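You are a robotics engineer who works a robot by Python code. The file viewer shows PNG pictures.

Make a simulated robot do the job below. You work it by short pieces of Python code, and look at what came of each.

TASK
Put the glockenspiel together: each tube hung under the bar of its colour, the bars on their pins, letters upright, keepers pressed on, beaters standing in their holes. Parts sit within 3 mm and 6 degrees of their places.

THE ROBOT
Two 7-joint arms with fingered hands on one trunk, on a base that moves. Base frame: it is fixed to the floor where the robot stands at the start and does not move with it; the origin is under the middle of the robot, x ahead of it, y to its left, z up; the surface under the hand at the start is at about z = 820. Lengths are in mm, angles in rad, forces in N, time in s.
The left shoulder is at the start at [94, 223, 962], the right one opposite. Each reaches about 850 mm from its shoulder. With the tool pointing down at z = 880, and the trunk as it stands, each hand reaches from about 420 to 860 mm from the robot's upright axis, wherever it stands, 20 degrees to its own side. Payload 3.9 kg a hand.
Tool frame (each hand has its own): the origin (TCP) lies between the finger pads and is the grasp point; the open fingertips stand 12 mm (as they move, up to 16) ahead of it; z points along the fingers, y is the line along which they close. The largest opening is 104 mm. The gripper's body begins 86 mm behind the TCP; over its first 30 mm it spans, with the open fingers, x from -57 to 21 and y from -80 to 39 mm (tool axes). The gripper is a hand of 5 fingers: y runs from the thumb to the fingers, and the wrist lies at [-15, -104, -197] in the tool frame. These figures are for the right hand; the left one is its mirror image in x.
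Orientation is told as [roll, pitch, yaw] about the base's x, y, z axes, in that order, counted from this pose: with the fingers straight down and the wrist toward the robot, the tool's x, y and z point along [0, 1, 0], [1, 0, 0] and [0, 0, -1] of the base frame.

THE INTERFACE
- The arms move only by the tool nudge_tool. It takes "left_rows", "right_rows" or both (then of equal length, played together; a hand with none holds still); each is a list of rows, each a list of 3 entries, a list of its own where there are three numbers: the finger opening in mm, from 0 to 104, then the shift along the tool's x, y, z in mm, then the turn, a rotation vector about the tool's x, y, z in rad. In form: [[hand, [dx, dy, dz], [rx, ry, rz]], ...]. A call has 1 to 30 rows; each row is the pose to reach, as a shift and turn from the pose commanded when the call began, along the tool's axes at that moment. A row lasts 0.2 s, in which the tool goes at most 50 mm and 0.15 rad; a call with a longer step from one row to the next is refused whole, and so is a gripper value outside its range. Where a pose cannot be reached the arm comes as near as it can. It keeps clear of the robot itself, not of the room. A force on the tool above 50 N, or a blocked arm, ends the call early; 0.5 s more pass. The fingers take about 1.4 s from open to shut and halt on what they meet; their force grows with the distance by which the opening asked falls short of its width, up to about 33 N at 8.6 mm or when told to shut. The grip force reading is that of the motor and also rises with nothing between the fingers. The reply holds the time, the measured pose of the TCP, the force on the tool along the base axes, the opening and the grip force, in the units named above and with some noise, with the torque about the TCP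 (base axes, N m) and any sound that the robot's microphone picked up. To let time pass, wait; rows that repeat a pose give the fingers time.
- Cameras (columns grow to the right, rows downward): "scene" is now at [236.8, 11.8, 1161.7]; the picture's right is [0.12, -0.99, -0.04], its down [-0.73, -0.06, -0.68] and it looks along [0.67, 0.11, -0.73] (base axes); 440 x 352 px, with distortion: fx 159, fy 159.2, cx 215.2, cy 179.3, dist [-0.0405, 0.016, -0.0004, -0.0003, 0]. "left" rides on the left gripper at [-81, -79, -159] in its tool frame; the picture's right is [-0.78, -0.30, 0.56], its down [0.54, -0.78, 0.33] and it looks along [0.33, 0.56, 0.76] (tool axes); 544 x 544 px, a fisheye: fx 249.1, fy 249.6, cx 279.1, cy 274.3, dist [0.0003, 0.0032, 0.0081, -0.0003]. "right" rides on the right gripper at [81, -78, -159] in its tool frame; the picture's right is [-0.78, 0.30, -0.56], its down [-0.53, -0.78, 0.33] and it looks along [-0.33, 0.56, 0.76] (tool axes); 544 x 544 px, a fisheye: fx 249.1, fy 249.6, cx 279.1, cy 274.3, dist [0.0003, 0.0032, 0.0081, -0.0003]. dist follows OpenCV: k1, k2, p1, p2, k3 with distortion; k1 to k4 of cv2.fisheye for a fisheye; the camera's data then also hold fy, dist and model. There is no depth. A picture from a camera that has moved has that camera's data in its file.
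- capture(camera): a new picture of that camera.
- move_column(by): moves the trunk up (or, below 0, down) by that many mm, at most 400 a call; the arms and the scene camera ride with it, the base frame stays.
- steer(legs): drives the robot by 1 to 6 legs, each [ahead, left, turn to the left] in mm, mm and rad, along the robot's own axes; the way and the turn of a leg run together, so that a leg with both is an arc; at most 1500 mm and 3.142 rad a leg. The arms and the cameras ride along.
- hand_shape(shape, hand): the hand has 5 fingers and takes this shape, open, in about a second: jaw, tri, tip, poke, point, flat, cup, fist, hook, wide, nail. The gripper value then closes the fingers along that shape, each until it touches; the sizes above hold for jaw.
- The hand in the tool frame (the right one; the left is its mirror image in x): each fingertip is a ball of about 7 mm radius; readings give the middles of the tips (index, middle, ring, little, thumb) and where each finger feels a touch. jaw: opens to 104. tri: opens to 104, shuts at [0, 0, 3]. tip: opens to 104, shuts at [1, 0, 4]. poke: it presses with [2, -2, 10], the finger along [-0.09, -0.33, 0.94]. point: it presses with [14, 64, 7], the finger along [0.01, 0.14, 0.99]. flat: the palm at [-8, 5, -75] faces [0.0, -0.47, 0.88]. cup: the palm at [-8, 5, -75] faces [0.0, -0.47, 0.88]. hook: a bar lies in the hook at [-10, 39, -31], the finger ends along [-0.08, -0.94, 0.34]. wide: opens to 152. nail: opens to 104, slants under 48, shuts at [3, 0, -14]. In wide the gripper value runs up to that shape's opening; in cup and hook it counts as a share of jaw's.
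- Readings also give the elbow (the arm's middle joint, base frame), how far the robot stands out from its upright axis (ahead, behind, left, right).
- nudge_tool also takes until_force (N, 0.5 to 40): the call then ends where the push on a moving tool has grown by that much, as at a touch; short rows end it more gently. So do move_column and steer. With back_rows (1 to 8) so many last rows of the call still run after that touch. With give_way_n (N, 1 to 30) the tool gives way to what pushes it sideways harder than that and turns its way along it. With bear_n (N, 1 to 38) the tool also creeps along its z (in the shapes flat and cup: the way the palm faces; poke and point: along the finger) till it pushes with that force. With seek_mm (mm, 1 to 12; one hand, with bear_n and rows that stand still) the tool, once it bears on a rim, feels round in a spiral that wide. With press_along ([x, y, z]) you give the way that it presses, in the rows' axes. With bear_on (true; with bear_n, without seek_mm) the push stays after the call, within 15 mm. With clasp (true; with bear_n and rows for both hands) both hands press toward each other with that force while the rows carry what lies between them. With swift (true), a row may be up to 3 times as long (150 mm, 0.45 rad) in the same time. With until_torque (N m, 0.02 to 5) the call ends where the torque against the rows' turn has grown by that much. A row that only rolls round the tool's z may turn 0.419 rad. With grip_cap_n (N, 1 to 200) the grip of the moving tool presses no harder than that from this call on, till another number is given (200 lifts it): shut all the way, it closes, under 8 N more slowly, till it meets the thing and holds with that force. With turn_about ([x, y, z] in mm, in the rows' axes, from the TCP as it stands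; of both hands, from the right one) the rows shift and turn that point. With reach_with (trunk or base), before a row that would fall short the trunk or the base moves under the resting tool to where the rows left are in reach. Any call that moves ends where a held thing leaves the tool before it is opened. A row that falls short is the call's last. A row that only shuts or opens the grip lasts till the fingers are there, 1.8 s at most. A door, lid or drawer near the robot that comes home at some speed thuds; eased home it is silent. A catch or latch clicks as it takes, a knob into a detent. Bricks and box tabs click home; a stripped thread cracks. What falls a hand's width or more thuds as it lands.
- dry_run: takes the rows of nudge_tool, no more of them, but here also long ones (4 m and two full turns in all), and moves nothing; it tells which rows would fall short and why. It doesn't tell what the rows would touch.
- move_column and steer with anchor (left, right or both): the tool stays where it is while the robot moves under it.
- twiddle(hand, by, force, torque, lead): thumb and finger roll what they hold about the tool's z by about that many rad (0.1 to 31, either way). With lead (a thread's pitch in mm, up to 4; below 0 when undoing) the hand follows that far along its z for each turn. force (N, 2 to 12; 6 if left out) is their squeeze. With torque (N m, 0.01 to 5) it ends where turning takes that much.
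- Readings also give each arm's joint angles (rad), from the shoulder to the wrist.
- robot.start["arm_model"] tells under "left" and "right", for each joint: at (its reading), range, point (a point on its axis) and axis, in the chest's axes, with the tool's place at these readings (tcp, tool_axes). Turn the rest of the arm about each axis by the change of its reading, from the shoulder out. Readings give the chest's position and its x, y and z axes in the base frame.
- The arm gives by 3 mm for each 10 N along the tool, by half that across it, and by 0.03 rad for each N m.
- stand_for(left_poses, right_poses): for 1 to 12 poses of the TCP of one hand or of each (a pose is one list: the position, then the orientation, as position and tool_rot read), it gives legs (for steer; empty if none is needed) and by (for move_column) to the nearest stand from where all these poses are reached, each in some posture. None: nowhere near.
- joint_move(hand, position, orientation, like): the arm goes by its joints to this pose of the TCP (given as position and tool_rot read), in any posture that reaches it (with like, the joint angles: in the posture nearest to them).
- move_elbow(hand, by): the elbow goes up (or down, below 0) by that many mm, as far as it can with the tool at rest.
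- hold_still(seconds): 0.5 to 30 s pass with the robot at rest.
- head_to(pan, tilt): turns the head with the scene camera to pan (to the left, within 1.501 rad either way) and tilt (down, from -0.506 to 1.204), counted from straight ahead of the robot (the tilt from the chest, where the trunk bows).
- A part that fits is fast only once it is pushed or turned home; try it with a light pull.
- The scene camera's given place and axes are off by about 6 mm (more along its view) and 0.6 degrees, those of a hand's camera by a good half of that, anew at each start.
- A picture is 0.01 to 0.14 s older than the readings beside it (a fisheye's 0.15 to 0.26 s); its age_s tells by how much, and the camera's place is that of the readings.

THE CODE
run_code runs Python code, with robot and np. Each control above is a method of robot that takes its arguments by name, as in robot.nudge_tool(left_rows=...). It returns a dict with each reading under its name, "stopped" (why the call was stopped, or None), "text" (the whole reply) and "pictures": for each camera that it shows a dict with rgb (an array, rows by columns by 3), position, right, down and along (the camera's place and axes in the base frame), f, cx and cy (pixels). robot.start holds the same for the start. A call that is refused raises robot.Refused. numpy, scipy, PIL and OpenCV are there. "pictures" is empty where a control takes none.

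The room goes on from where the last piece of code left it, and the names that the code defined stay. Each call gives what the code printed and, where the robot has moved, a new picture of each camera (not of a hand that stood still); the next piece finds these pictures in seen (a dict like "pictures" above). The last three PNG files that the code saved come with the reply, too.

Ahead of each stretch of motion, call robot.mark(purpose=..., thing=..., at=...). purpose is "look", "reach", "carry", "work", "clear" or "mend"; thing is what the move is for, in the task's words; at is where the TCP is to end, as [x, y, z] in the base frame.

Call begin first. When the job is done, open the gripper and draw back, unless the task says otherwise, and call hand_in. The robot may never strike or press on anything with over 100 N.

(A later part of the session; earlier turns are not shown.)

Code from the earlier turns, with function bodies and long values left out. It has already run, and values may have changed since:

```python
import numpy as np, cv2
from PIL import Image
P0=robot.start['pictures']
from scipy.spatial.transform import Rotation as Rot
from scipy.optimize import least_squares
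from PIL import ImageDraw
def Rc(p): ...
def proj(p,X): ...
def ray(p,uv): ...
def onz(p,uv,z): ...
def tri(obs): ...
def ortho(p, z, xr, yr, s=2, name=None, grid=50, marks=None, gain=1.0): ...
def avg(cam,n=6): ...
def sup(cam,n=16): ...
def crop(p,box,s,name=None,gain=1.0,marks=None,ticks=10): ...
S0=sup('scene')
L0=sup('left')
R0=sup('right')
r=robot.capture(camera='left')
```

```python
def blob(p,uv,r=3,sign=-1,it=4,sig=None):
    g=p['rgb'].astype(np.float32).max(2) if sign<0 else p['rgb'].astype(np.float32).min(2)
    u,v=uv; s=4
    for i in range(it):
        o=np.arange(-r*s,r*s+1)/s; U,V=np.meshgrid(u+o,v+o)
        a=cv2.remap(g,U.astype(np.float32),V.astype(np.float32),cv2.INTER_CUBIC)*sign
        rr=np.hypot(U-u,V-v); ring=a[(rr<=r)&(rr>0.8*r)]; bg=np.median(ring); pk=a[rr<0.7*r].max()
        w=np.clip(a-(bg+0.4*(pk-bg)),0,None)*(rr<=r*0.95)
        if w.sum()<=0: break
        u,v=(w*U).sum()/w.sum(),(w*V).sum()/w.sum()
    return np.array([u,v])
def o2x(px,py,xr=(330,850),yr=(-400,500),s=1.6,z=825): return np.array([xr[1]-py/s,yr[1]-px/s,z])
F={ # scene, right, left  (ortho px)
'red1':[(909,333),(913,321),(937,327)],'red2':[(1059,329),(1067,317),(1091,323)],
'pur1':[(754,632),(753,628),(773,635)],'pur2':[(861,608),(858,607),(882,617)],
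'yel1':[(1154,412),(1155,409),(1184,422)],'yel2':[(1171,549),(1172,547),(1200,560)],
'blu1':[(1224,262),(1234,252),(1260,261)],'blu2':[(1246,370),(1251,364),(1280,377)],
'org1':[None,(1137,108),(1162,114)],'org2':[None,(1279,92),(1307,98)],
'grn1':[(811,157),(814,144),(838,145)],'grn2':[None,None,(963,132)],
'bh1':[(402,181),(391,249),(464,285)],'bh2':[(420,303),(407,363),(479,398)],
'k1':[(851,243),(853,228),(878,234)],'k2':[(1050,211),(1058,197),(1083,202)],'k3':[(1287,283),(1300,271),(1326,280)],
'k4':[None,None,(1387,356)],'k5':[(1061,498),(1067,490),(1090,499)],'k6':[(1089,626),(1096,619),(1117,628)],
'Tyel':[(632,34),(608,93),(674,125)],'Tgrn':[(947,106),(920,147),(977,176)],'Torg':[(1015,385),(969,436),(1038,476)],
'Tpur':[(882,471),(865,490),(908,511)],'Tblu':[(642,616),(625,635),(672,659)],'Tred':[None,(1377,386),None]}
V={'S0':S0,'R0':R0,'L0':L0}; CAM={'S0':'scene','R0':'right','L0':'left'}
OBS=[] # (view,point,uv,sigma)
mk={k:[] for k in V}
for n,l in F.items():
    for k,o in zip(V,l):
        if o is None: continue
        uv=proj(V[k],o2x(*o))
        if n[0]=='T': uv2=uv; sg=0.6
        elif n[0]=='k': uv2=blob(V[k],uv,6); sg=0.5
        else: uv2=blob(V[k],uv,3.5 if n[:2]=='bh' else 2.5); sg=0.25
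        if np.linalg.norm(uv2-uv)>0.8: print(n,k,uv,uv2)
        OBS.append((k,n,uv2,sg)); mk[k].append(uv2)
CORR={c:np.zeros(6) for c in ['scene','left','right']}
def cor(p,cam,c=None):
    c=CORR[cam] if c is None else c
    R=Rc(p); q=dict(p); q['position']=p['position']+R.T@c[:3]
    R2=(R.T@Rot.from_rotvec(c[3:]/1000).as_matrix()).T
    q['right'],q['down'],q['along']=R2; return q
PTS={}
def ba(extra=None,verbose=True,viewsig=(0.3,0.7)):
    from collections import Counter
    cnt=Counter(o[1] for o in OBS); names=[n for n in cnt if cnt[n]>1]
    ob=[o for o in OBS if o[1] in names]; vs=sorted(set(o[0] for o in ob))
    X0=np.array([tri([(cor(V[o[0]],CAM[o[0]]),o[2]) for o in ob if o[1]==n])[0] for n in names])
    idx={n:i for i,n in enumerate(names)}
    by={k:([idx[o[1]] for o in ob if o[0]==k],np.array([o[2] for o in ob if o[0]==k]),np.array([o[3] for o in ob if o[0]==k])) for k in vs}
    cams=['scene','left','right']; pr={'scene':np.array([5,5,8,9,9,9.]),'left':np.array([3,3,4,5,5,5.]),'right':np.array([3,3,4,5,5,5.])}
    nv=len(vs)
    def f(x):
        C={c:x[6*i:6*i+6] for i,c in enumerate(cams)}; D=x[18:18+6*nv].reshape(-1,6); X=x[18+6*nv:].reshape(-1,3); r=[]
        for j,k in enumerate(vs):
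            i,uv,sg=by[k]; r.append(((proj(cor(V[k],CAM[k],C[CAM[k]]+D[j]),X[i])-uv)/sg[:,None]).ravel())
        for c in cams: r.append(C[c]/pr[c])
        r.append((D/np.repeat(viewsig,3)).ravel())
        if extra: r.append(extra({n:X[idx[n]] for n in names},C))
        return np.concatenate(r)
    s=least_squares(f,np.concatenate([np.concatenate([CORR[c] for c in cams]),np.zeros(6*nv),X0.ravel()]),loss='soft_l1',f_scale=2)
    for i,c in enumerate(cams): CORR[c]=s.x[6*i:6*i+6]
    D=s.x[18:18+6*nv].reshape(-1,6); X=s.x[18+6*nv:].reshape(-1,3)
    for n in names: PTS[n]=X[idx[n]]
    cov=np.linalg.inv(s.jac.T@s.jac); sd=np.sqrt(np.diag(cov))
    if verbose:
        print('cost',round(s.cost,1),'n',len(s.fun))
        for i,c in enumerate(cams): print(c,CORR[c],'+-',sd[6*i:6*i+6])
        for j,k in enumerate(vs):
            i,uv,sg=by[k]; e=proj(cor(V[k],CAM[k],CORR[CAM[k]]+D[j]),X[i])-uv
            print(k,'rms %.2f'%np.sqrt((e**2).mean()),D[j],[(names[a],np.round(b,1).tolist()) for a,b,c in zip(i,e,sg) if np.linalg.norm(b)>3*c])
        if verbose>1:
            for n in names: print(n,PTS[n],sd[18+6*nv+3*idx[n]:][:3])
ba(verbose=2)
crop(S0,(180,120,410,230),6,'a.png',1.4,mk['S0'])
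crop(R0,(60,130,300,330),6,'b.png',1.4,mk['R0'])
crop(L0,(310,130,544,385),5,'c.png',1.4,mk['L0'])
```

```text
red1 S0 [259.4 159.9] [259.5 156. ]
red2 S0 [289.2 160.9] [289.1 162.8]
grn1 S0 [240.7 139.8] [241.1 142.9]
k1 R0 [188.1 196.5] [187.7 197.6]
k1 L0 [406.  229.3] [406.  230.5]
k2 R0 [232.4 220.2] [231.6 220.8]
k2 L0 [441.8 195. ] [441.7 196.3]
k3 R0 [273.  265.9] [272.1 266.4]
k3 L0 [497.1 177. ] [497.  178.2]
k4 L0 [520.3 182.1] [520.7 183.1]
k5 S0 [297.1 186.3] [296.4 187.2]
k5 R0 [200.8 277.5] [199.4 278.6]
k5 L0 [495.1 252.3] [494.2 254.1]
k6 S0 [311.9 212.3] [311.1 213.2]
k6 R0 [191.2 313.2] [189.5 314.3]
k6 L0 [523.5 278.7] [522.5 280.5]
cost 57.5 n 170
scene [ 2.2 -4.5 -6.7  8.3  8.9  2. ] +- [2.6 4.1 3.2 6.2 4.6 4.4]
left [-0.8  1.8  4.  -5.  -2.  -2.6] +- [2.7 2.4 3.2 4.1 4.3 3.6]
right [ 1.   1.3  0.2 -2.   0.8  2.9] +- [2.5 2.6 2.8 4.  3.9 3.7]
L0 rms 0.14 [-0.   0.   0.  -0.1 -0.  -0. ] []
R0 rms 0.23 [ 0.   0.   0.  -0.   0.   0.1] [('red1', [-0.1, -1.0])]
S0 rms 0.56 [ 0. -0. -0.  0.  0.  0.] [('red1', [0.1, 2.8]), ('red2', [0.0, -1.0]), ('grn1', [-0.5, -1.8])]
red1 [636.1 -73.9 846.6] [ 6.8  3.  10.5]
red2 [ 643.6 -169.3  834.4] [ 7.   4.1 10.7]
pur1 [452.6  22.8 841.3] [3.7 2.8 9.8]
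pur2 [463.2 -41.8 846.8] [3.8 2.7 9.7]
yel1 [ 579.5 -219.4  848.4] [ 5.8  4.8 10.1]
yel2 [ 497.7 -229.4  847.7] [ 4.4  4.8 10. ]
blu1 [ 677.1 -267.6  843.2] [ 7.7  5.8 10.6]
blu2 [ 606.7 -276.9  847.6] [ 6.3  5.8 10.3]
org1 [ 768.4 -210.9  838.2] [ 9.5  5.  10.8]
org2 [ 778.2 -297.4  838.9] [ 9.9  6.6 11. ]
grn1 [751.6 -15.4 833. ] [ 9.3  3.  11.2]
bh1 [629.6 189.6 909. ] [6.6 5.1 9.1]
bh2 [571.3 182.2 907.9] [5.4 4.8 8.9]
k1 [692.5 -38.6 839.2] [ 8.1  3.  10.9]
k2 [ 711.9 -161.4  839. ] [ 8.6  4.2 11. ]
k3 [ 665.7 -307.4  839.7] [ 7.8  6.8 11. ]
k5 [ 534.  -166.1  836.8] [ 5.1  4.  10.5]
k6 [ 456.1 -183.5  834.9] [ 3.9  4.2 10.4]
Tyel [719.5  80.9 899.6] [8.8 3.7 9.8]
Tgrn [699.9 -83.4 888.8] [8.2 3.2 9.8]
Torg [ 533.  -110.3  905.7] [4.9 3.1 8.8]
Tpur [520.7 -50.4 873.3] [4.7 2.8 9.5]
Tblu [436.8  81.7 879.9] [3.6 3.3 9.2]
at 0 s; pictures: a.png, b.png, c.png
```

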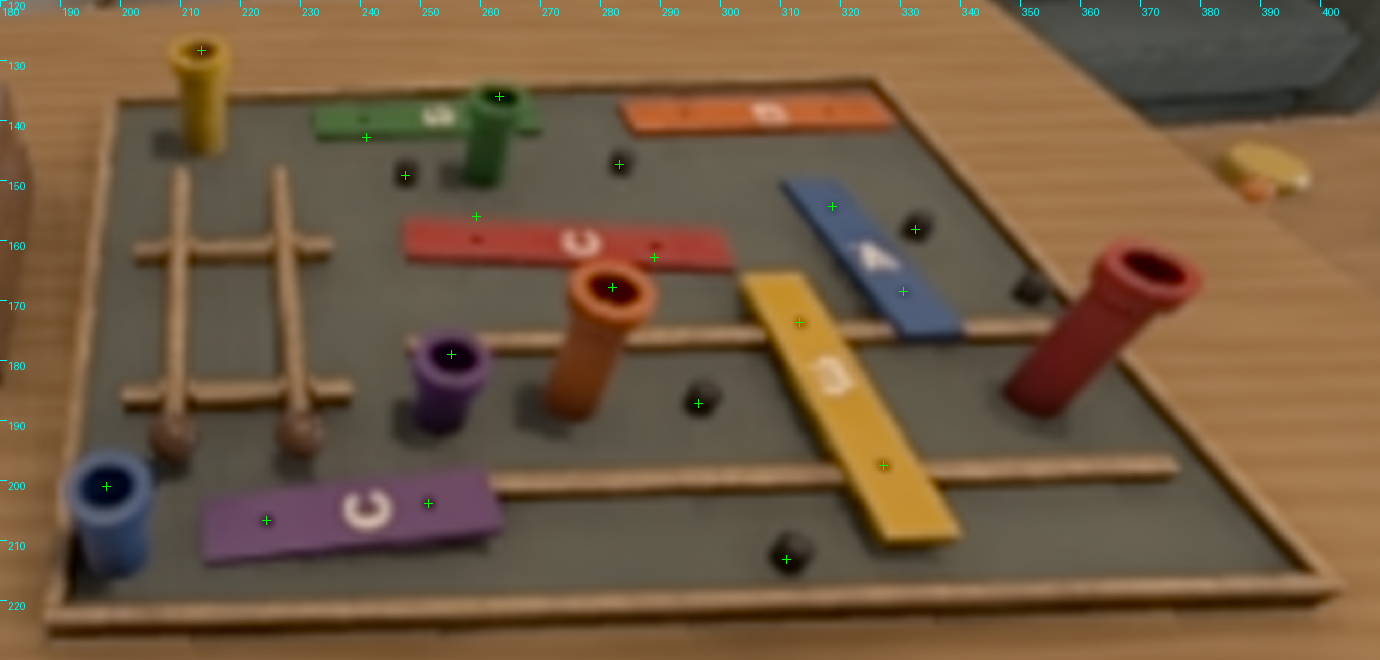

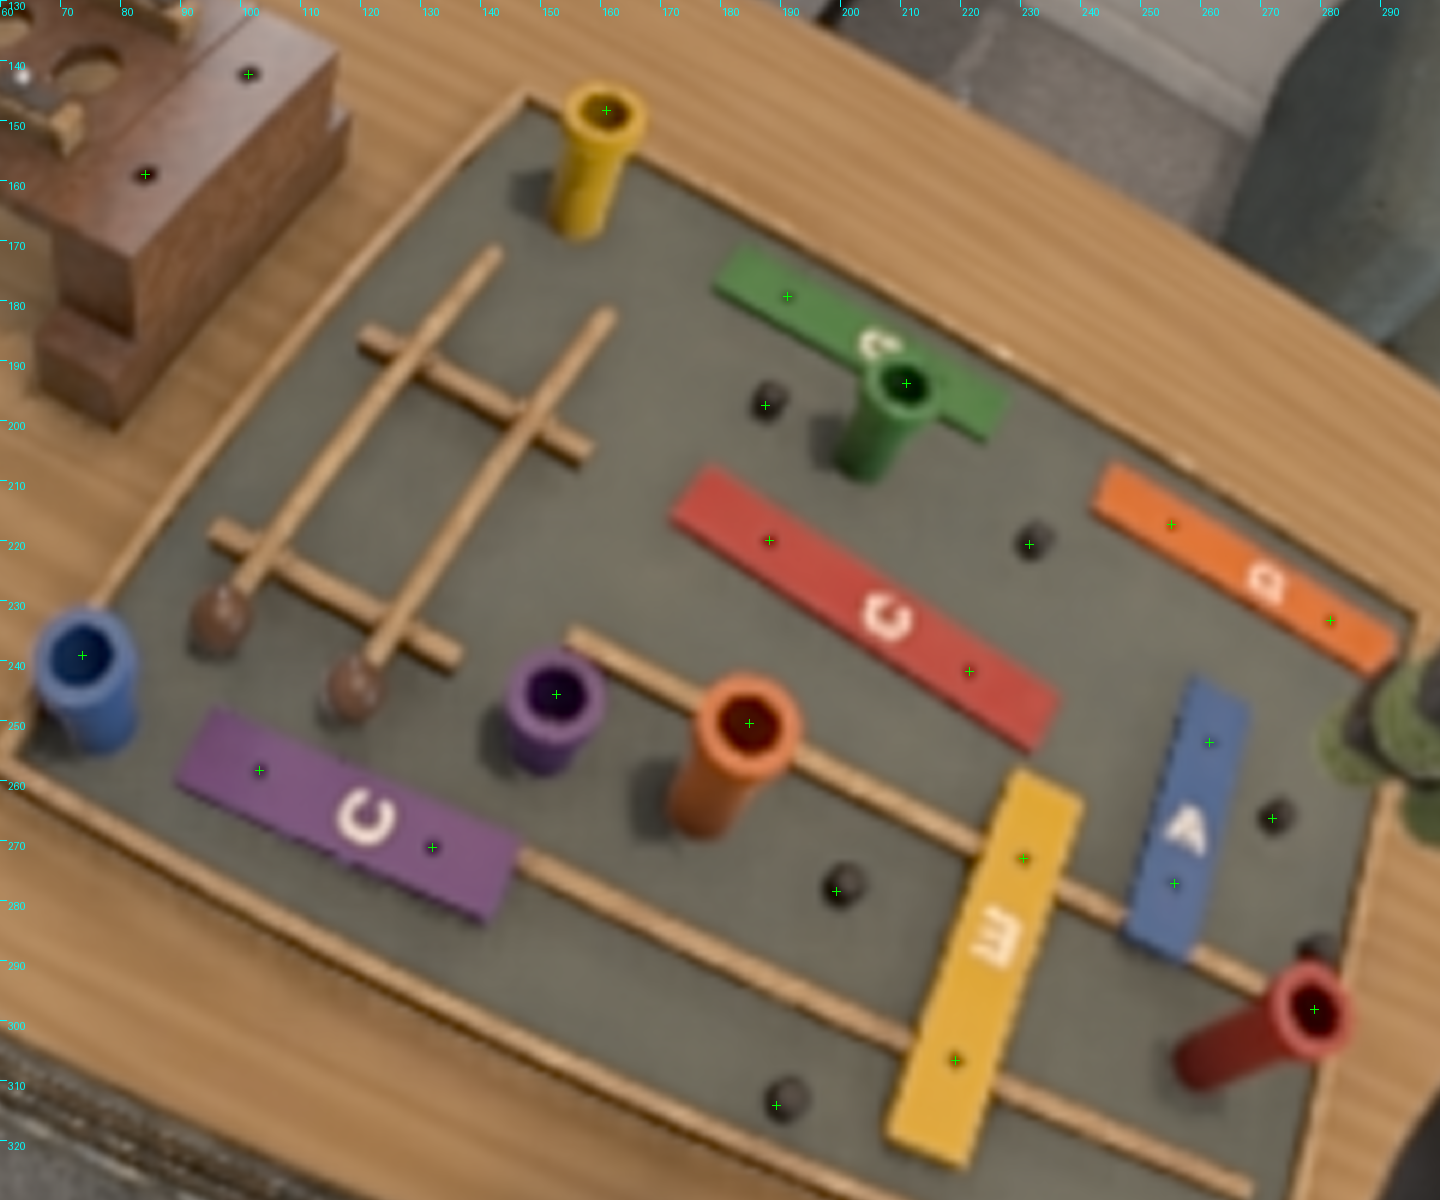

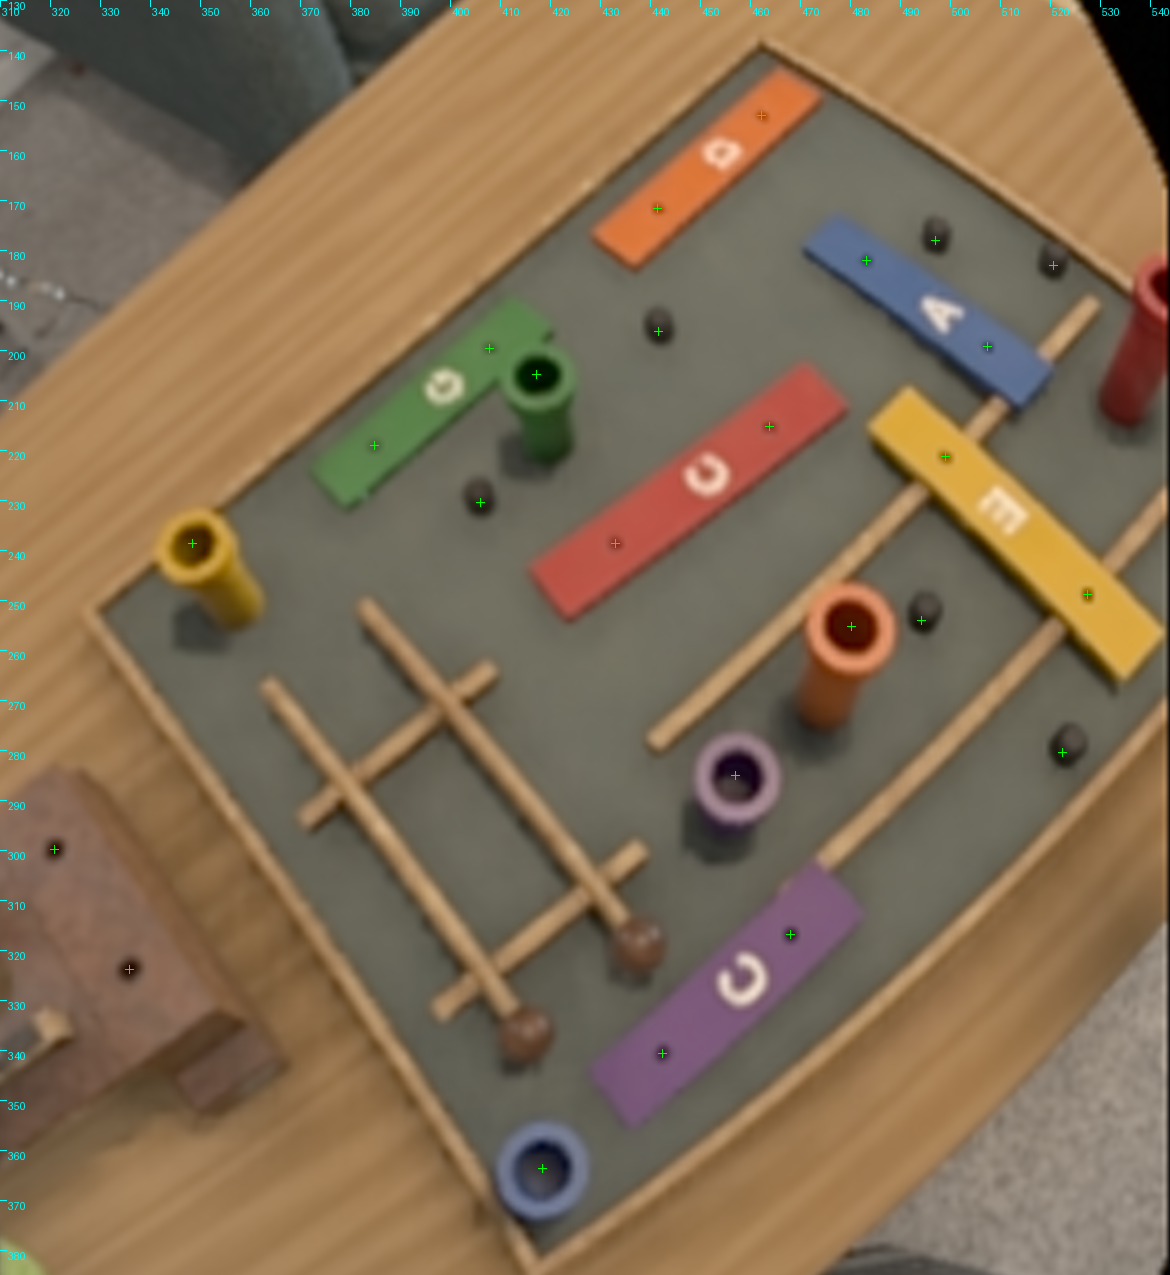

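```python
fix={'red1':(259.4,159.9),'red2':(289.2,160.9),'grn1':(240.7,139.8)}
OBS=[(o[0],o[1],np.array(fix[o[1]]),0.3) if (o[0]=='S0' and o[1] in fix) else o for o in OBS]
OBS=[(o[0],o[1],o[2],1.0) if o[1][0]=='k' else o for o in OBS]
OBS.append(('S0','Tred',np.array([371.5,164.6]),0.6))
def ex(P,C): return np.array([(P[n][2]-829)/3 for n in ['red1','org1','org2','grn1']])
ba(ex,verbose=2)
AM=robot.start['arm_model']
B0=np.array([[0,1,0],[1,0,0],[0,0,-1.]]).T
def RT(rpy): return Rot.from_euler('xyz',rpy).as_matrix()@B0
def toRPY(R): return Rot.from_matrix(R@B0.T).as_euler('xyz')
def rod(a,t):
    K=np.array([[0,-a[2],a[1]],[a[2],0,-a[0]],[-a[1],a[0],0]]); return np.eye(3)+np.sin(t)*K+(1-np.cos(t))*K@K
MD={h:dict(at=np.array(AM[h]['at']),pt=np.array(AM[h]['point']),ax=np.array(AM[h]['axis'])/np.linalg.norm(AM[h]['axis'],axis=1)[:,None],rg=np.array(AM[h]['range']),tcp=np.array(AM[h]['tcp']),Rt=np.array(AM[h]['tool_axes']).T) for h in AM}
def fk(h,q,chest):
    m=MD[h]; R=chest[1].copy(); t=chest[0].copy(); ps=[];axs=[]
    for i in range(7):
        ps.append(R@m['pt'][i]+t); axs.append(R@m['ax'][i])
        Ri=rod(m['ax'][i],q[i]-m['at'][i]); t=t+R@(m['pt'][i]-Ri@m['pt'][i]); R=R@Ri
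    return R@m['tcp']+t,R@m['Rt'],np.array(ps),np.array(axs)
def chest_of(r): return (np.array(r['chest position'],float),np.array(r['chest axes'],float).T)
def ik(h,p,R,chest,q0,it=80,marg=0.03,center=0.0):
    q=np.array(q0,float); rg=MD[h]['rg']
    for k in range(it):
        P,Rr,ps,axs=fk(h,q,chest)
        e=np.concatenate([(p-P)/300,Rot.from_matrix(R@Rr.T).as_rotvec()])
        J=np.concatenate([np.cross(axs,P-ps).T/300,axs.T])
        w=np.ones(7)
        for rep in range(2):
            Jw=J*w; dq=w*(Jw.T@np.linalg.solve(Jw@Jw.T+1e-3*np.eye(6),e))
            if center:
                g=-center*((q-rg.mean(1))/(np.diff(rg).ravel()/2))**5*w; dq+=g-w*(Jw.T@np.linalg.solve(Jw@Jw.T+1e-5*np.eye(6),Jw@g))
            w[((q<=rg[:,0]+marg+1e-6)&(dq<0))|((q>=rg[:,1]-marg-1e-6)&(dq>0))]=0
        n=np.abs(dq).max()
        if n>0.3: dq*=0.3/n
        q=np.clip(q+dq,rg[:,0]+marg,rg[:,1]-marg)
        if n<2e-4: break
    P,Rr,ps,axs=fk(h,q,chest)
    return q,np.linalg.norm(p-P),Rot.from_matrix(R@Rr.T).magnitude(),ps
st=robot.start; CH=chest_of(st)
for h in ['left','right']:
    P,R,ps,axs=fk(h,st[h+'_joint angles'],CH); print(P,toRPY(R)); print(ps)
    print(np.linalg.norm(ps[3]-ps[1]),np.linalg.norm(ps[5]-ps[3]),R.T@(ps[5]-P),R.T@(ps[6]-P),np.round(R.T@axs[6],2).tolist())
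Sc=cor(S0,'scene');Lc=cor(L0,'left');Rcc=cor(R0,'right')
zf=PTS['bh1'][2]
ortho(Sc,zf,(480,720),(130,560),3,'a.png',gain=1.5);ortho(Lc,zf,(480,720),(130,560),3,'b.png',gain=1.5)
```

```text
cost 7.1 n 178
scene [ 1.2 -4.6 -5.2 -0.1  9.6  2.5] +- [2.6 2.8 2.9 5.1 4.5 4.2]
left [-1.9  1.8  5.7 -4.5 -2.9 -3. ] +- [2.7 2.4 3.  4.  4.2 3.7]
right [ 1.5  3.1  1.1 -1.5  1.6  3.1] +- [2.5 2.6 2.8 3.8 3.9 3.6]
L0 rms 0.11 [-0.   0.   0.  -0.1 -0.1 -0.1] []
R0 rms 0.11 [ 0.   0.   0.  -0.   0.   0.1] []
S0 rms 0.13 [ 0.  -0.  -0.  -0.   0.1  0. ] []
red1 [644.9 -75.9 829.7] [3.7 2.9 2. ]
red2 [ 647.5 -170.6  829.3] [3.8 3.2 2.3]
pur1 [454.9  23.5 832. ] [3.2 2.7 2.6]
pur2 [465.6 -42.2 837.6] [3.2 2.7 2.5]
yel1 [ 584.3 -223.1  838.7] [3.6 3.2 2.3]
yel2 [ 500.8 -233.1  838.6] [3.3 3.2 2.5]
blu1 [ 684.2 -272.7  832.4] [4.1 3.6 2.5]
blu2 [ 612.1 -281.8  837.6] [3.8 3.5 2.5]
org1 [ 776.6 -214.3  828.6] [4.5 3.5 2.1]
org2 [ 786.9 -302.6  829. ] [4.6 3.9 2.2]
grn1 [755.7 -14.7 829.3] [4.3 3.1 2.1]
bh1 [635.4 193.7 900.1] [3.8 3.1 2.8]
bh2 [575.6 185.8 899.5] [3.5 3.  2.7]
k1 [699.9 -39.  828.3] [5.9 3.4 6.1]
k2 [ 720.  -164.3  827.9] [6.2 4.  6.1]
k3 [ 672.6 -313.2  829. ] [5.8 5.3 6.1]
k5 [ 537.9 -168.8  827. ] [4.2 3.6 5.4]
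k6 [ 458.5 -186.4  825.5] [3.7 3.6 5.4]
Tyel [727.6  83.  889.8] [4.9 3.1 3.7]
Tgrn [707.4 -84.6 879. ] [4.6 3.1 3.3]
Torg [ 536.6 -111.8  897.7] [3.4 2.9 2.9]
Tpur [524.2 -50.9 864.5] [3.5 2.8 3.2]
Tblu [438.8  83.5 871.8] [3.2 2.8 3.4]
Tred [ 558.7 -325.7  904.2] [4.3 4.3 3.7]
[ 498.8  142.6 1186.8] [ 0. -0.  0.]
[[  93.6  154.4  961.1]
 [  93.6  223.9  961.1]
 [ 160.2  267.3 1018.9]
 [ 316.6  351.9 1165. ]
 [ 350.2  298.4 1240.9]
 [ 394.3  157.4 1384. ]
 [ 427.4  157.4 1340.1]]
328.12062769341 303.0401405363634 [  14.9 -104.4 -197.2] [  14.9  -71.3 -153.4] [-0.0, -0.6, -0.8]
[ 385.3 -200.  1162.4] [-0. -0. -0.]
[[  93.6 -152.7  961.1]
 [  93.6 -222.2  961.1]
 [ 136.1 -291.4 1016.5]
 [ 238.9 -439.1 1160.1]
 [ 258.5 -375.4 1233.1]
 [ 280.7 -214.8 1359.7]
 [ 313.9 -214.9 1315.8]]
328.2726932321624 303.0704367269412 [ -15.  -104.5 -197.2] [ -15.   -71.4 -153.4] [-0.0, 0.6, 0.8]
at 0 s; pictures: a.png, b.png
```

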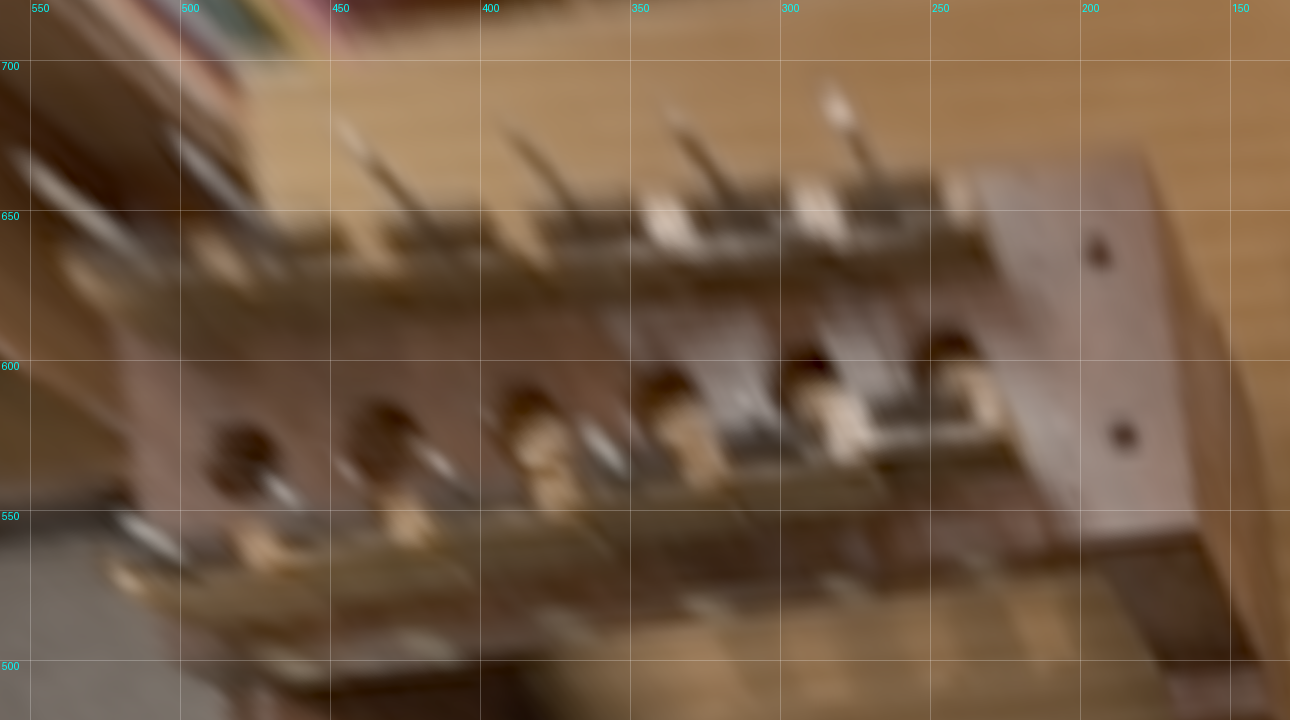

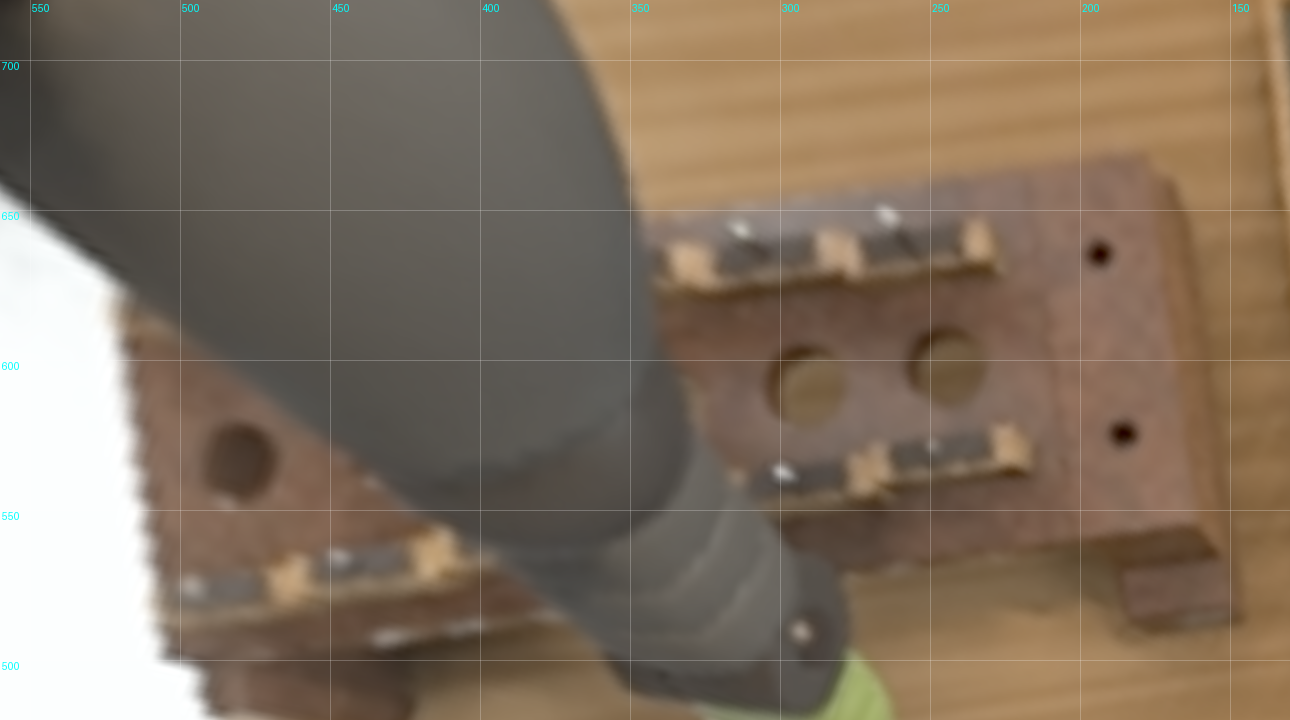

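```python
import time
D=np.radians
def yawR(y,pitch=0,roll=0): return Rot.from_euler('z',D(y)).as_matrix()@Rot.from_euler('xy',[D(roll),D(pitch)]).as_matrix()@B0
def chest_at(bx,by,hd,ch=CH):
    Rz=Rot.from_euler('z',D(hd)).as_matrix(); return (Rz@ch[0]+[bx,by,0],Rz@ch[1])
def reach(h,p,yaw,ch,pitch=0,roll=0):
    q,e,a,ps=ik(h,np.array(p,float),yawR(yaw,pitch,roll),ch,Q0[h]); return q,e,a,ps
Q0={h:np.array(st[h+'_joint angles']) for h in ['left','right']}
T={'org':((782,-258,830),6.7),'grn':((760,-53,830),6.5),'red':((646,-123,830),1.6),'pur':((460,-9,835),9),
'blu':((648,-277,835),7-90),'yel':((542,-228,838),7-90),'yel+':((542,-228,838),7+90),
'pl_red':((566,480,935),7.7-90),'pl_pur':((598,245,935),7.7-90),'pl_yel+':((579,386,935),7.7+90),
'Tred':((559,-326,905),-40),'Tyel':((728,83,890),-30),'k3':((672,-313,830),-40),'k4':((622,-345,830),-40),'k6':((458,-186,830),-40),'hang':((566,480,1010),-35)}
for h,stands in [('left',[(0,0,0),(0,-100,0),(40,-120,7),(40,-180,7),(40,-100,-15),(30,-40,-25)])]:
  for s in stands:
    ch=chest_at(*s); out=[]
    for n,(p,y) in T.items():
        q,e,a,ps=reach(h,p,y,ch); out.append('%s %s%d'%(n,'' if e<2 and a<0.01 else 'X',np.linalg.norm(ps[5]-ps[1]) if e<2 and a<0.01 else e))
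    print(h,s,' | '.join(out))
print(robot.stand_for(left_poses=[list(p)+[0,0,D(y)] for n,(p,y) in T.items() if n in ['org','grn','pur','blu','yel','pl_red','pl_pur','Tred','k4','k6','hang']])['text'])
for uv in [(215,318),(180,332),(255,330)]: print(onz(Sc,uv,200),onz(Sc,uv,300))
for uv in [(100,268),(215,262),(330,254)]: print(onz(Sc,uv,820))
crop(S0,(0,230,440,352),3.3,'a.png',1.7,ticks=20)
crop(R0,(0,280,340,544),4,'b.png',1.5,ticks=20)
```

```text
left (0, 0, 0) org X110 | grn 627 | red 562 | pur 357 | blu X43 | yel 573 | yel+ X94 | pl_red 619 | pl_pur 548 | pl_yel+ 516 | Tred X61 | Tyel 570 | k3 X80 | k4 X100 | k6 447 | hang 569
left (0, -100, 0) org X52 | grn 590 | red 509 | pur 302 | blu X2 | yel 518 | yel+ X36 | pl_red X35 | pl_pur 579 | pl_yel+ 537 | Tred 560 | Tyel 566 | k3 X3 | k4 605 | k6 379 | hang 631
left (40, -120, 7) org X65 | grn 576 | red 494 | pur 287 | blu 618 | yel 503 | yel+ X44 | pl_red X34 | pl_pur 573 | pl_yel+ 529 | Tred 544 | Tyel 555 | k3 X5 | k4 X13 | k6 364 | hang 631
left (40, -180, 7) org X25 | grn 562 | red 470 | pur 266 | blu 593 | yel 478 | yel+ X12 | pl_red X64 | pl_pur 600 | pl_yel+ 551 | Tred 507 | Tyel 561 | k3 577 | k4 552 | k6 331 | hang X43
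left (40, -100, -15) org 602 | grn 491 | red 412 | pur X22 | blu 536 | yel 421 | yel+ 556 | pl_red X14 | pl_pur 514 | pl_yel+ X49 | Tred 474 | Tyel 477 | k3 530 | k4 514 | k6 289 | hang 602
left (30, -40, -25) org 604 | grn 482 | red 411 | pur X21 | blu 534 | yel 421 | yel+ 568 | pl_red 608 | pl_pur 482 | pl_yel+ X112 | Tred 485 | Tyel 454 | k3 534 | k4 522 | k6 298 | hang 567
legs: None
by: None
[250.9  45.2 200. ] [249.5  41.6 300. ]
[185.3 195.6 200. ] [190.6 176.4 300. ]
[ 230.3 -136.9  200. ] [ 231.  -121.7  300. ]
[290.7 265.7 820. ]
[328.9  33.  820. ]
[ 367.1 -202.2  820. ]
at 0 s; pictures: scene, a.png, b.png
```

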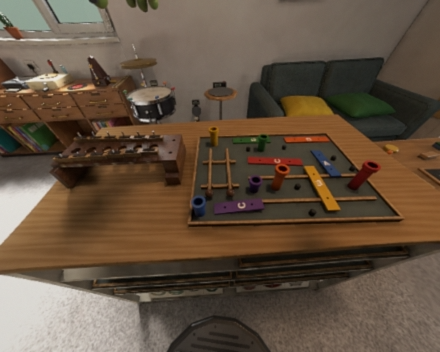

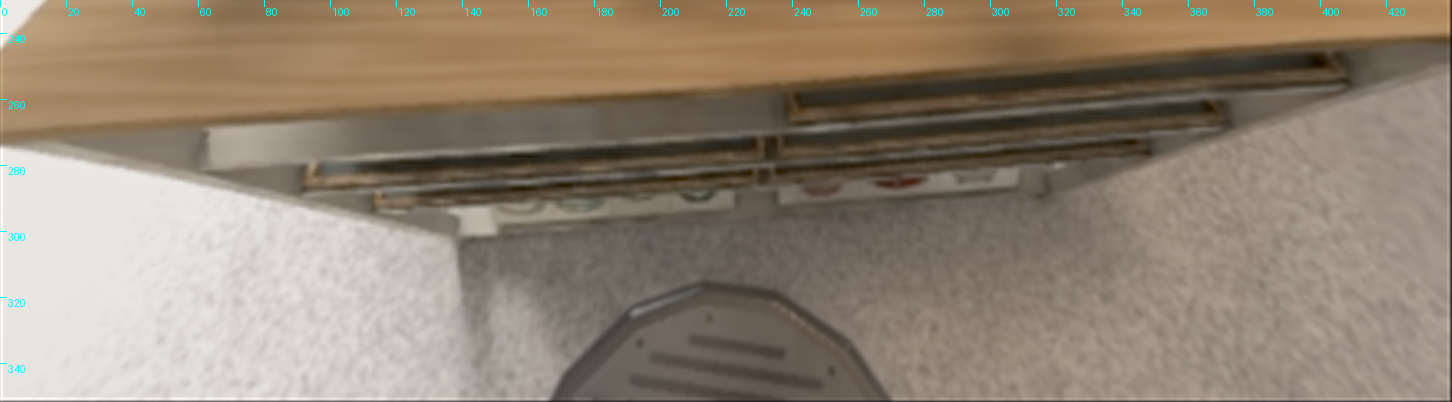

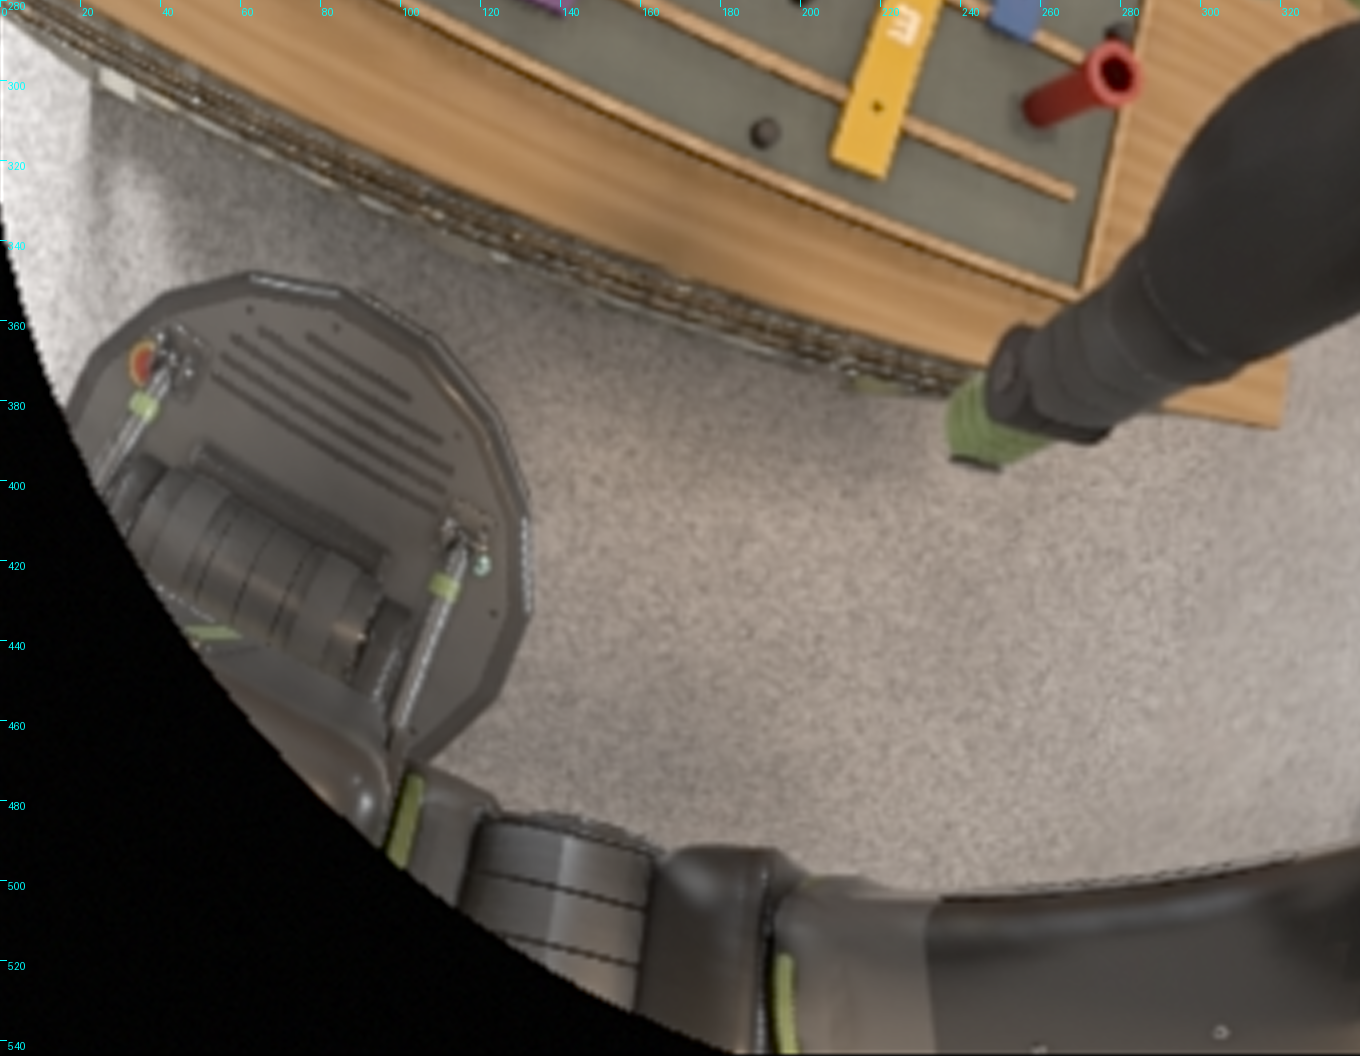

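```python
T={'org':((782,-258,830),6.7),'orgH':((782,-258,900),6.7),'pur':((460,-9,835),9),'purH':((480,-9,950),0),
'blu':((648,-277,835),7-90),'yel+':((542,-228,838),7+90),'yel+H':((542,-228,920),7+90),
'pl_red':((566,480,920),7.7-90),'pl_redH':((566,480,965),7.7-90),'pl_pur':((598,245,965),7.7-90),
'Tblu':((439,83,870),-10),'TbluH':((460,120,990),-10),'k4':((622,-345,830),-20),'k6':((458,-186,830),-20),'hang':((566,480,1010),0)}
def ev(s,h='left',pr=False):
    ch=chest_at(*s); out=[];bad=0
    for n,(p,y) in T.items():
        best=None
        for q0 in [Q0[h],Q0[h]+[-0.8,0.5,0.5,0.3,0,0.5,0]]:
            q,e,a,ps=ik(h,np.array(p,float),yawR(y),ch,q0,it=50,marg=0.06)
            sc=e+a*300
            if best is None or sc<best[0]: best=(sc,q,ps)
            if sc<2: break
        sc,q,ps=best; bad+=sc
        if pr: print(n,round(sc),np.round(q,2).tolist(),ps[3],round(np.linalg.norm(ps[5]-ps[1])))
        if sc>2: out.append('%s %d'%(n,sc))
    return bad,out
t=time.time()
for s in [(0,0,-25),(0,-30,-25),(20,0,-25),(30,30,-30),(0,0,-30),(0,0,-35),(20,30,-35),(30,-20,-20),(20,-50,-20),(-10,-40,-30),(30,60,-40)]:
    print(s,ev(s))
print(time.time()-t)
```

```text
(0, 0, -25) (np.float64(202.04955753303017), ['org 23', 'orgH 35', 'yel+ 19', 'yel+H 62', 'Tblu 60'])
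(0, -30, -25) (np.float64(150.37087693024574), ['org 3', 'orgH 15', 'pur 15', 'yel+H 31', 'pl_redH 17', 'Tblu 66'])
(20, 0, -25) (np.float64(170.42801840971958), ['org 8', 'orgH 19', 'pur 8', 'yel+ 6', 'yel+H 49', 'Tblu 78'])
(30, 30, -30) (np.float64(169.86317902143952), ['orgH 12', 'pur 12', 'yel+ 7', 'yel+H 43', 'Tblu 93'])
(0, 0, -30) (np.float64(159.71453359498176), ['orgH 18', 'pur 16', 'yel+H 37', 'Tblu 77', 'TbluH 7'])
(0, 0, -35) (np.float64(223.59709792351785), ['pur 38', 'yel+H 26', 'pl_redH 9', 'Tblu 90', 'TbluH 58'])
(20, 30, -35) (np.float64(211.34967032571893), ['pur 29', 'yel+H 35', 'Tblu 101', 'TbluH 44'])
(30, -20, -20) (np.float64(169.44786241962635), ['org 9', 'orgH 19', 'pur 9', 'yel+ 12', 'yel+H 42', 'Tblu 75'])
(20, -50, -20) (np.float64(149.4359992244533), ['orgH 9', 'pur 23', 'yel+H 26', 'pl_redH 19', 'Tblu 71'])
(-10, -40, -30) (np.float64(177.4033004942426), ['pur 35', 'yel+H 19', 'pl_red 15', 'pl_redH 36', 'Tblu 70'])
(30, 60, -40) (np.float64(260.89263233551475), ['pur 31', 'yel+ 2', 'yel+H 38', 'Tblu 113', 'TbluH 74'])
1.2096521854400635
at 0 s; pictures: none, as the robot has not moved
```

```python
print(MD['left']['rg'].round(2).tolist())
ev((20,-20,-25),pr=True)
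print('present')
T0=dict(T)
T={'Tblu':((439,83,870),-10),'Tblu-45':((439,83,870),-45),'TbluH':((470,150,990),-30),'Tpur':((524,-51,865),-40),'Torg':((537,-112,897),-40),'Tyel':((728,83,890),-30),'Tgrn':((707,-85,880),-20),'Tred':((559,-326,905),0),'hang':((566,480,1010),-35),'hangB':((592,292,980),-35),'pur':((460,-9,835),9)}
ev((0,0,0),pr=True)
T=T0
CH0=CH
for dz,dx,pit in [(100,0,0.3),(100,-20,0.2),(100,-40,0.1),(200,-40,0.05)]:
    ch=(CH0[0]+[dx,0,dz],Rot.from_euler('y',pit).as_matrix())
    chest_at.__defaults__=(ch,)
    for s in [(20,-20,-25),(40,-40,-20),(40,-20,-25)]: print(dz,dx,pit,s,ev(s))
chest_at.__defaults__=(CH0,)
```

```text
[[-1.15, 2.97], [-0.4, 2.57], [-2.57, 2.57], [0.03, 2.51], [-2.86, 2.86], [-2.01, 2.01], [-3.0, 3.0]]
org 0 [1.97, -0.07, -1.53, 0.4, 1.02, -1.34, 1.06] [475.4 -31.1 994.8] 625
orgH 6 [2.06, -0.17, -1.24, 0.18, 0.8, -1.39, 0.89] [ 450.5  -56.8 1028.9] 631
pur 24 [2.28, 0.8, -1.65, 2.45, 1.43, -1.88, 2.16] [ 494.6  250.2 1056.7] 251
purH 0 [2.42, 0.9, -1.39, 2.31, 1.6, -1.95, 1.77] [ 470.7  285.5 1079.1] 291
blu 0 [1.82, 0.33, -1.21, 1.13, 1.54, -1.23, -0.26] [523.4  91.6 951.4] 554
yel+ 0 [2.35, -0.25, -2.38, 0.85, 2.4, -1.95, 2.87] [ 418.9  -61.7 1093.4] 590
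yel+H 29 [2.57, -0.26, -2.51, 0.9, 2.57, -1.95, 2.77] [ 386.1  -50.1 1149.3] 584
pl_red 0 [0.8, 1.86, -0.43, 0.8, 2.36, -1.95, -1.68] [ 310.9  440.7 1043.9] 596
pl_redH 2 [0.41, 2.06, -0.53, 0.67, 2.8, -1.95, -1.84] [ 325.1  409.3 1106.6] 608
pl_pur 0 [1.94, 1.5, -0.97, 1.48, 2.07, -1.83, -0.78] [371.5 422.5 975.3] 493
Tblu 84 [2.37, 1.33, -1.43, 2.45, 1.61, -1.77, 1.34] [ 409.1  390.8 1011. ] 251
TbluH 0 [2.71, 1.37, -1.38, 2.36, 1.8, -1.95, 1.22] [ 381.9  408.3 1025.8] 277
k4 0 [1.98, 0.06, -1.52, 1.14, 1.05, -1.41, 1.19] [494.5   4.4 997.6] 553
k6 0 [2.05, 0.43, -1.51, 2.17, 1.15, -1.75, 1.77] [ 522.4  122.5 1015.7] 332
hang 0 [1.7, 1.9, -0.62, 1.43, 1.53, -1.72, -0.03] [248.9 466.1 993.3] 503
present
Tblu 0 [2.05, 0.68, -1.33, 2.32, 1.27, -1.67, 1.43] [ 356.4  413.4 1012.8] 288
Tblu-45 0 [1.85, 0.81, -1.14, 2.26, 1.43, -1.39, 0.67] [332.1 449.3 964.9] 307
TbluH 0 [2.11, 0.85, -1.04, 2.02, 1.62, -1.63, 0.68] [ 313.2  459.5 1024. ] 371
Tpur 0 [1.93, 0.35, -1.32, 1.8, 1.24, -1.35, 0.78] [407.3 317.1 985.6] 422
Torg 0 [2.01, 0.15, -1.32, 1.58, 1.28, -1.36, 0.75] [ 416.4  253.9 1012.3] 472
Tyel 0 [1.96, 0.33, -1.27, 1.01, 1.37, -1.25, 0.15] [408.  312.1 993.7] 571
Tgrn 0 [2.01, -0.06, -1.39, 0.83, 1.21, -1.24, 0.57] [ 415.6  183.8 1010.3] 593
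Tred 189 [2.18, -0.34, -1.54, 0.94, 1.25, -1.48, 1.54] [ 380.6   95.4 1054.9] 580
hang 0 [2.15, 1.07, -1.07, 1.02, 1.68, -1.74, -0.55] [ 257.7  502.3 1017.9] 570
hangB 0 [2.02, 0.94, -1.08, 1.47, 1.64, -1.54, -0.04] [ 296.2  478.8 1001.7] 494
pur 0 [2.1, 0.26, -1.53, 2.07, 1.2, -1.79, 1.9] [ 407.2  287.9 1033.5] 358
100 0 0.3 (20, -20, -25) (np.float64(227.1417653832297), ['pur 35', 'purH 13', 'Tblu 124', 'TbluH 53'])
100 0 0.3 (40, -40, -20) (np.float64(253.42872772097334), ['pur 43', 'purH 20', 'Tblu 131', 'TbluH 57'])
100 0 0.3 (40, -20, -25) (np.float64(301.96321835380064), ['pur 51', 'purH 29', 'yel+ 3', 'Tblu 146', 'TbluH 70'])
100 -20 0.2 (20, -20, -25) (np.float64(183.62685172299894), ['org 13', 'orgH 11', 'pur 14', 'Tblu 104', 'TbluH 40'])
100 -20 0.2 (40, -40, -20) (np.float64(186.6426096227196), ['org 2', 'orgH 2', 'pur 23', 'purH 3', 'Tblu 110', 'TbluH 44'])
100 -20 0.2 (40, -20, -25) (np.float64(227.0594232964354), ['pur 30', 'purH 11', 'Tblu 126', 'TbluH 58'])
100 -40 0.1 (20, -20, -25) (np.float64(188.9611933982752), ['org 31', 'orgH 30', 'yel+H 18', 'Tblu 82', 'TbluH 25'])
100 -40 0.1 (40, -40, -20) (np.float64(174.54248866559882), ['org 22', 'orgH 21', 'pur 2', 'yel+H 9', 'Tblu 88', 'TbluH 29'])
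100 -40 0.1 (40, -20, -25) (np.float64(194.04878256393644), ['org 14', 'orgH 18', 'pur 9', 'Tblu 104', 'TbluH 44'])
200 -40 0.05 (20, -20, -25) (np.float64(210.14093783787527), ['org 48', 'orgH 35', 'yel+ 7', 'Tblu 54', 'TbluH 63'])
200 -40 0.05 (40, -40, -20) (np.float64(202.65702522650838), ['org 44', 'orgH 26', 'yel+ 3', 'Tblu 60', 'TbluH 67'])
200 -40 0.05 (40, -20, -25) (np.float64(223.29222119051323), ['org 37', 'orgH 18', 'purH 6', 'Tblu 74', 'TbluH 85'])
at 0 s; pictures: none, as the robot has not moved
```

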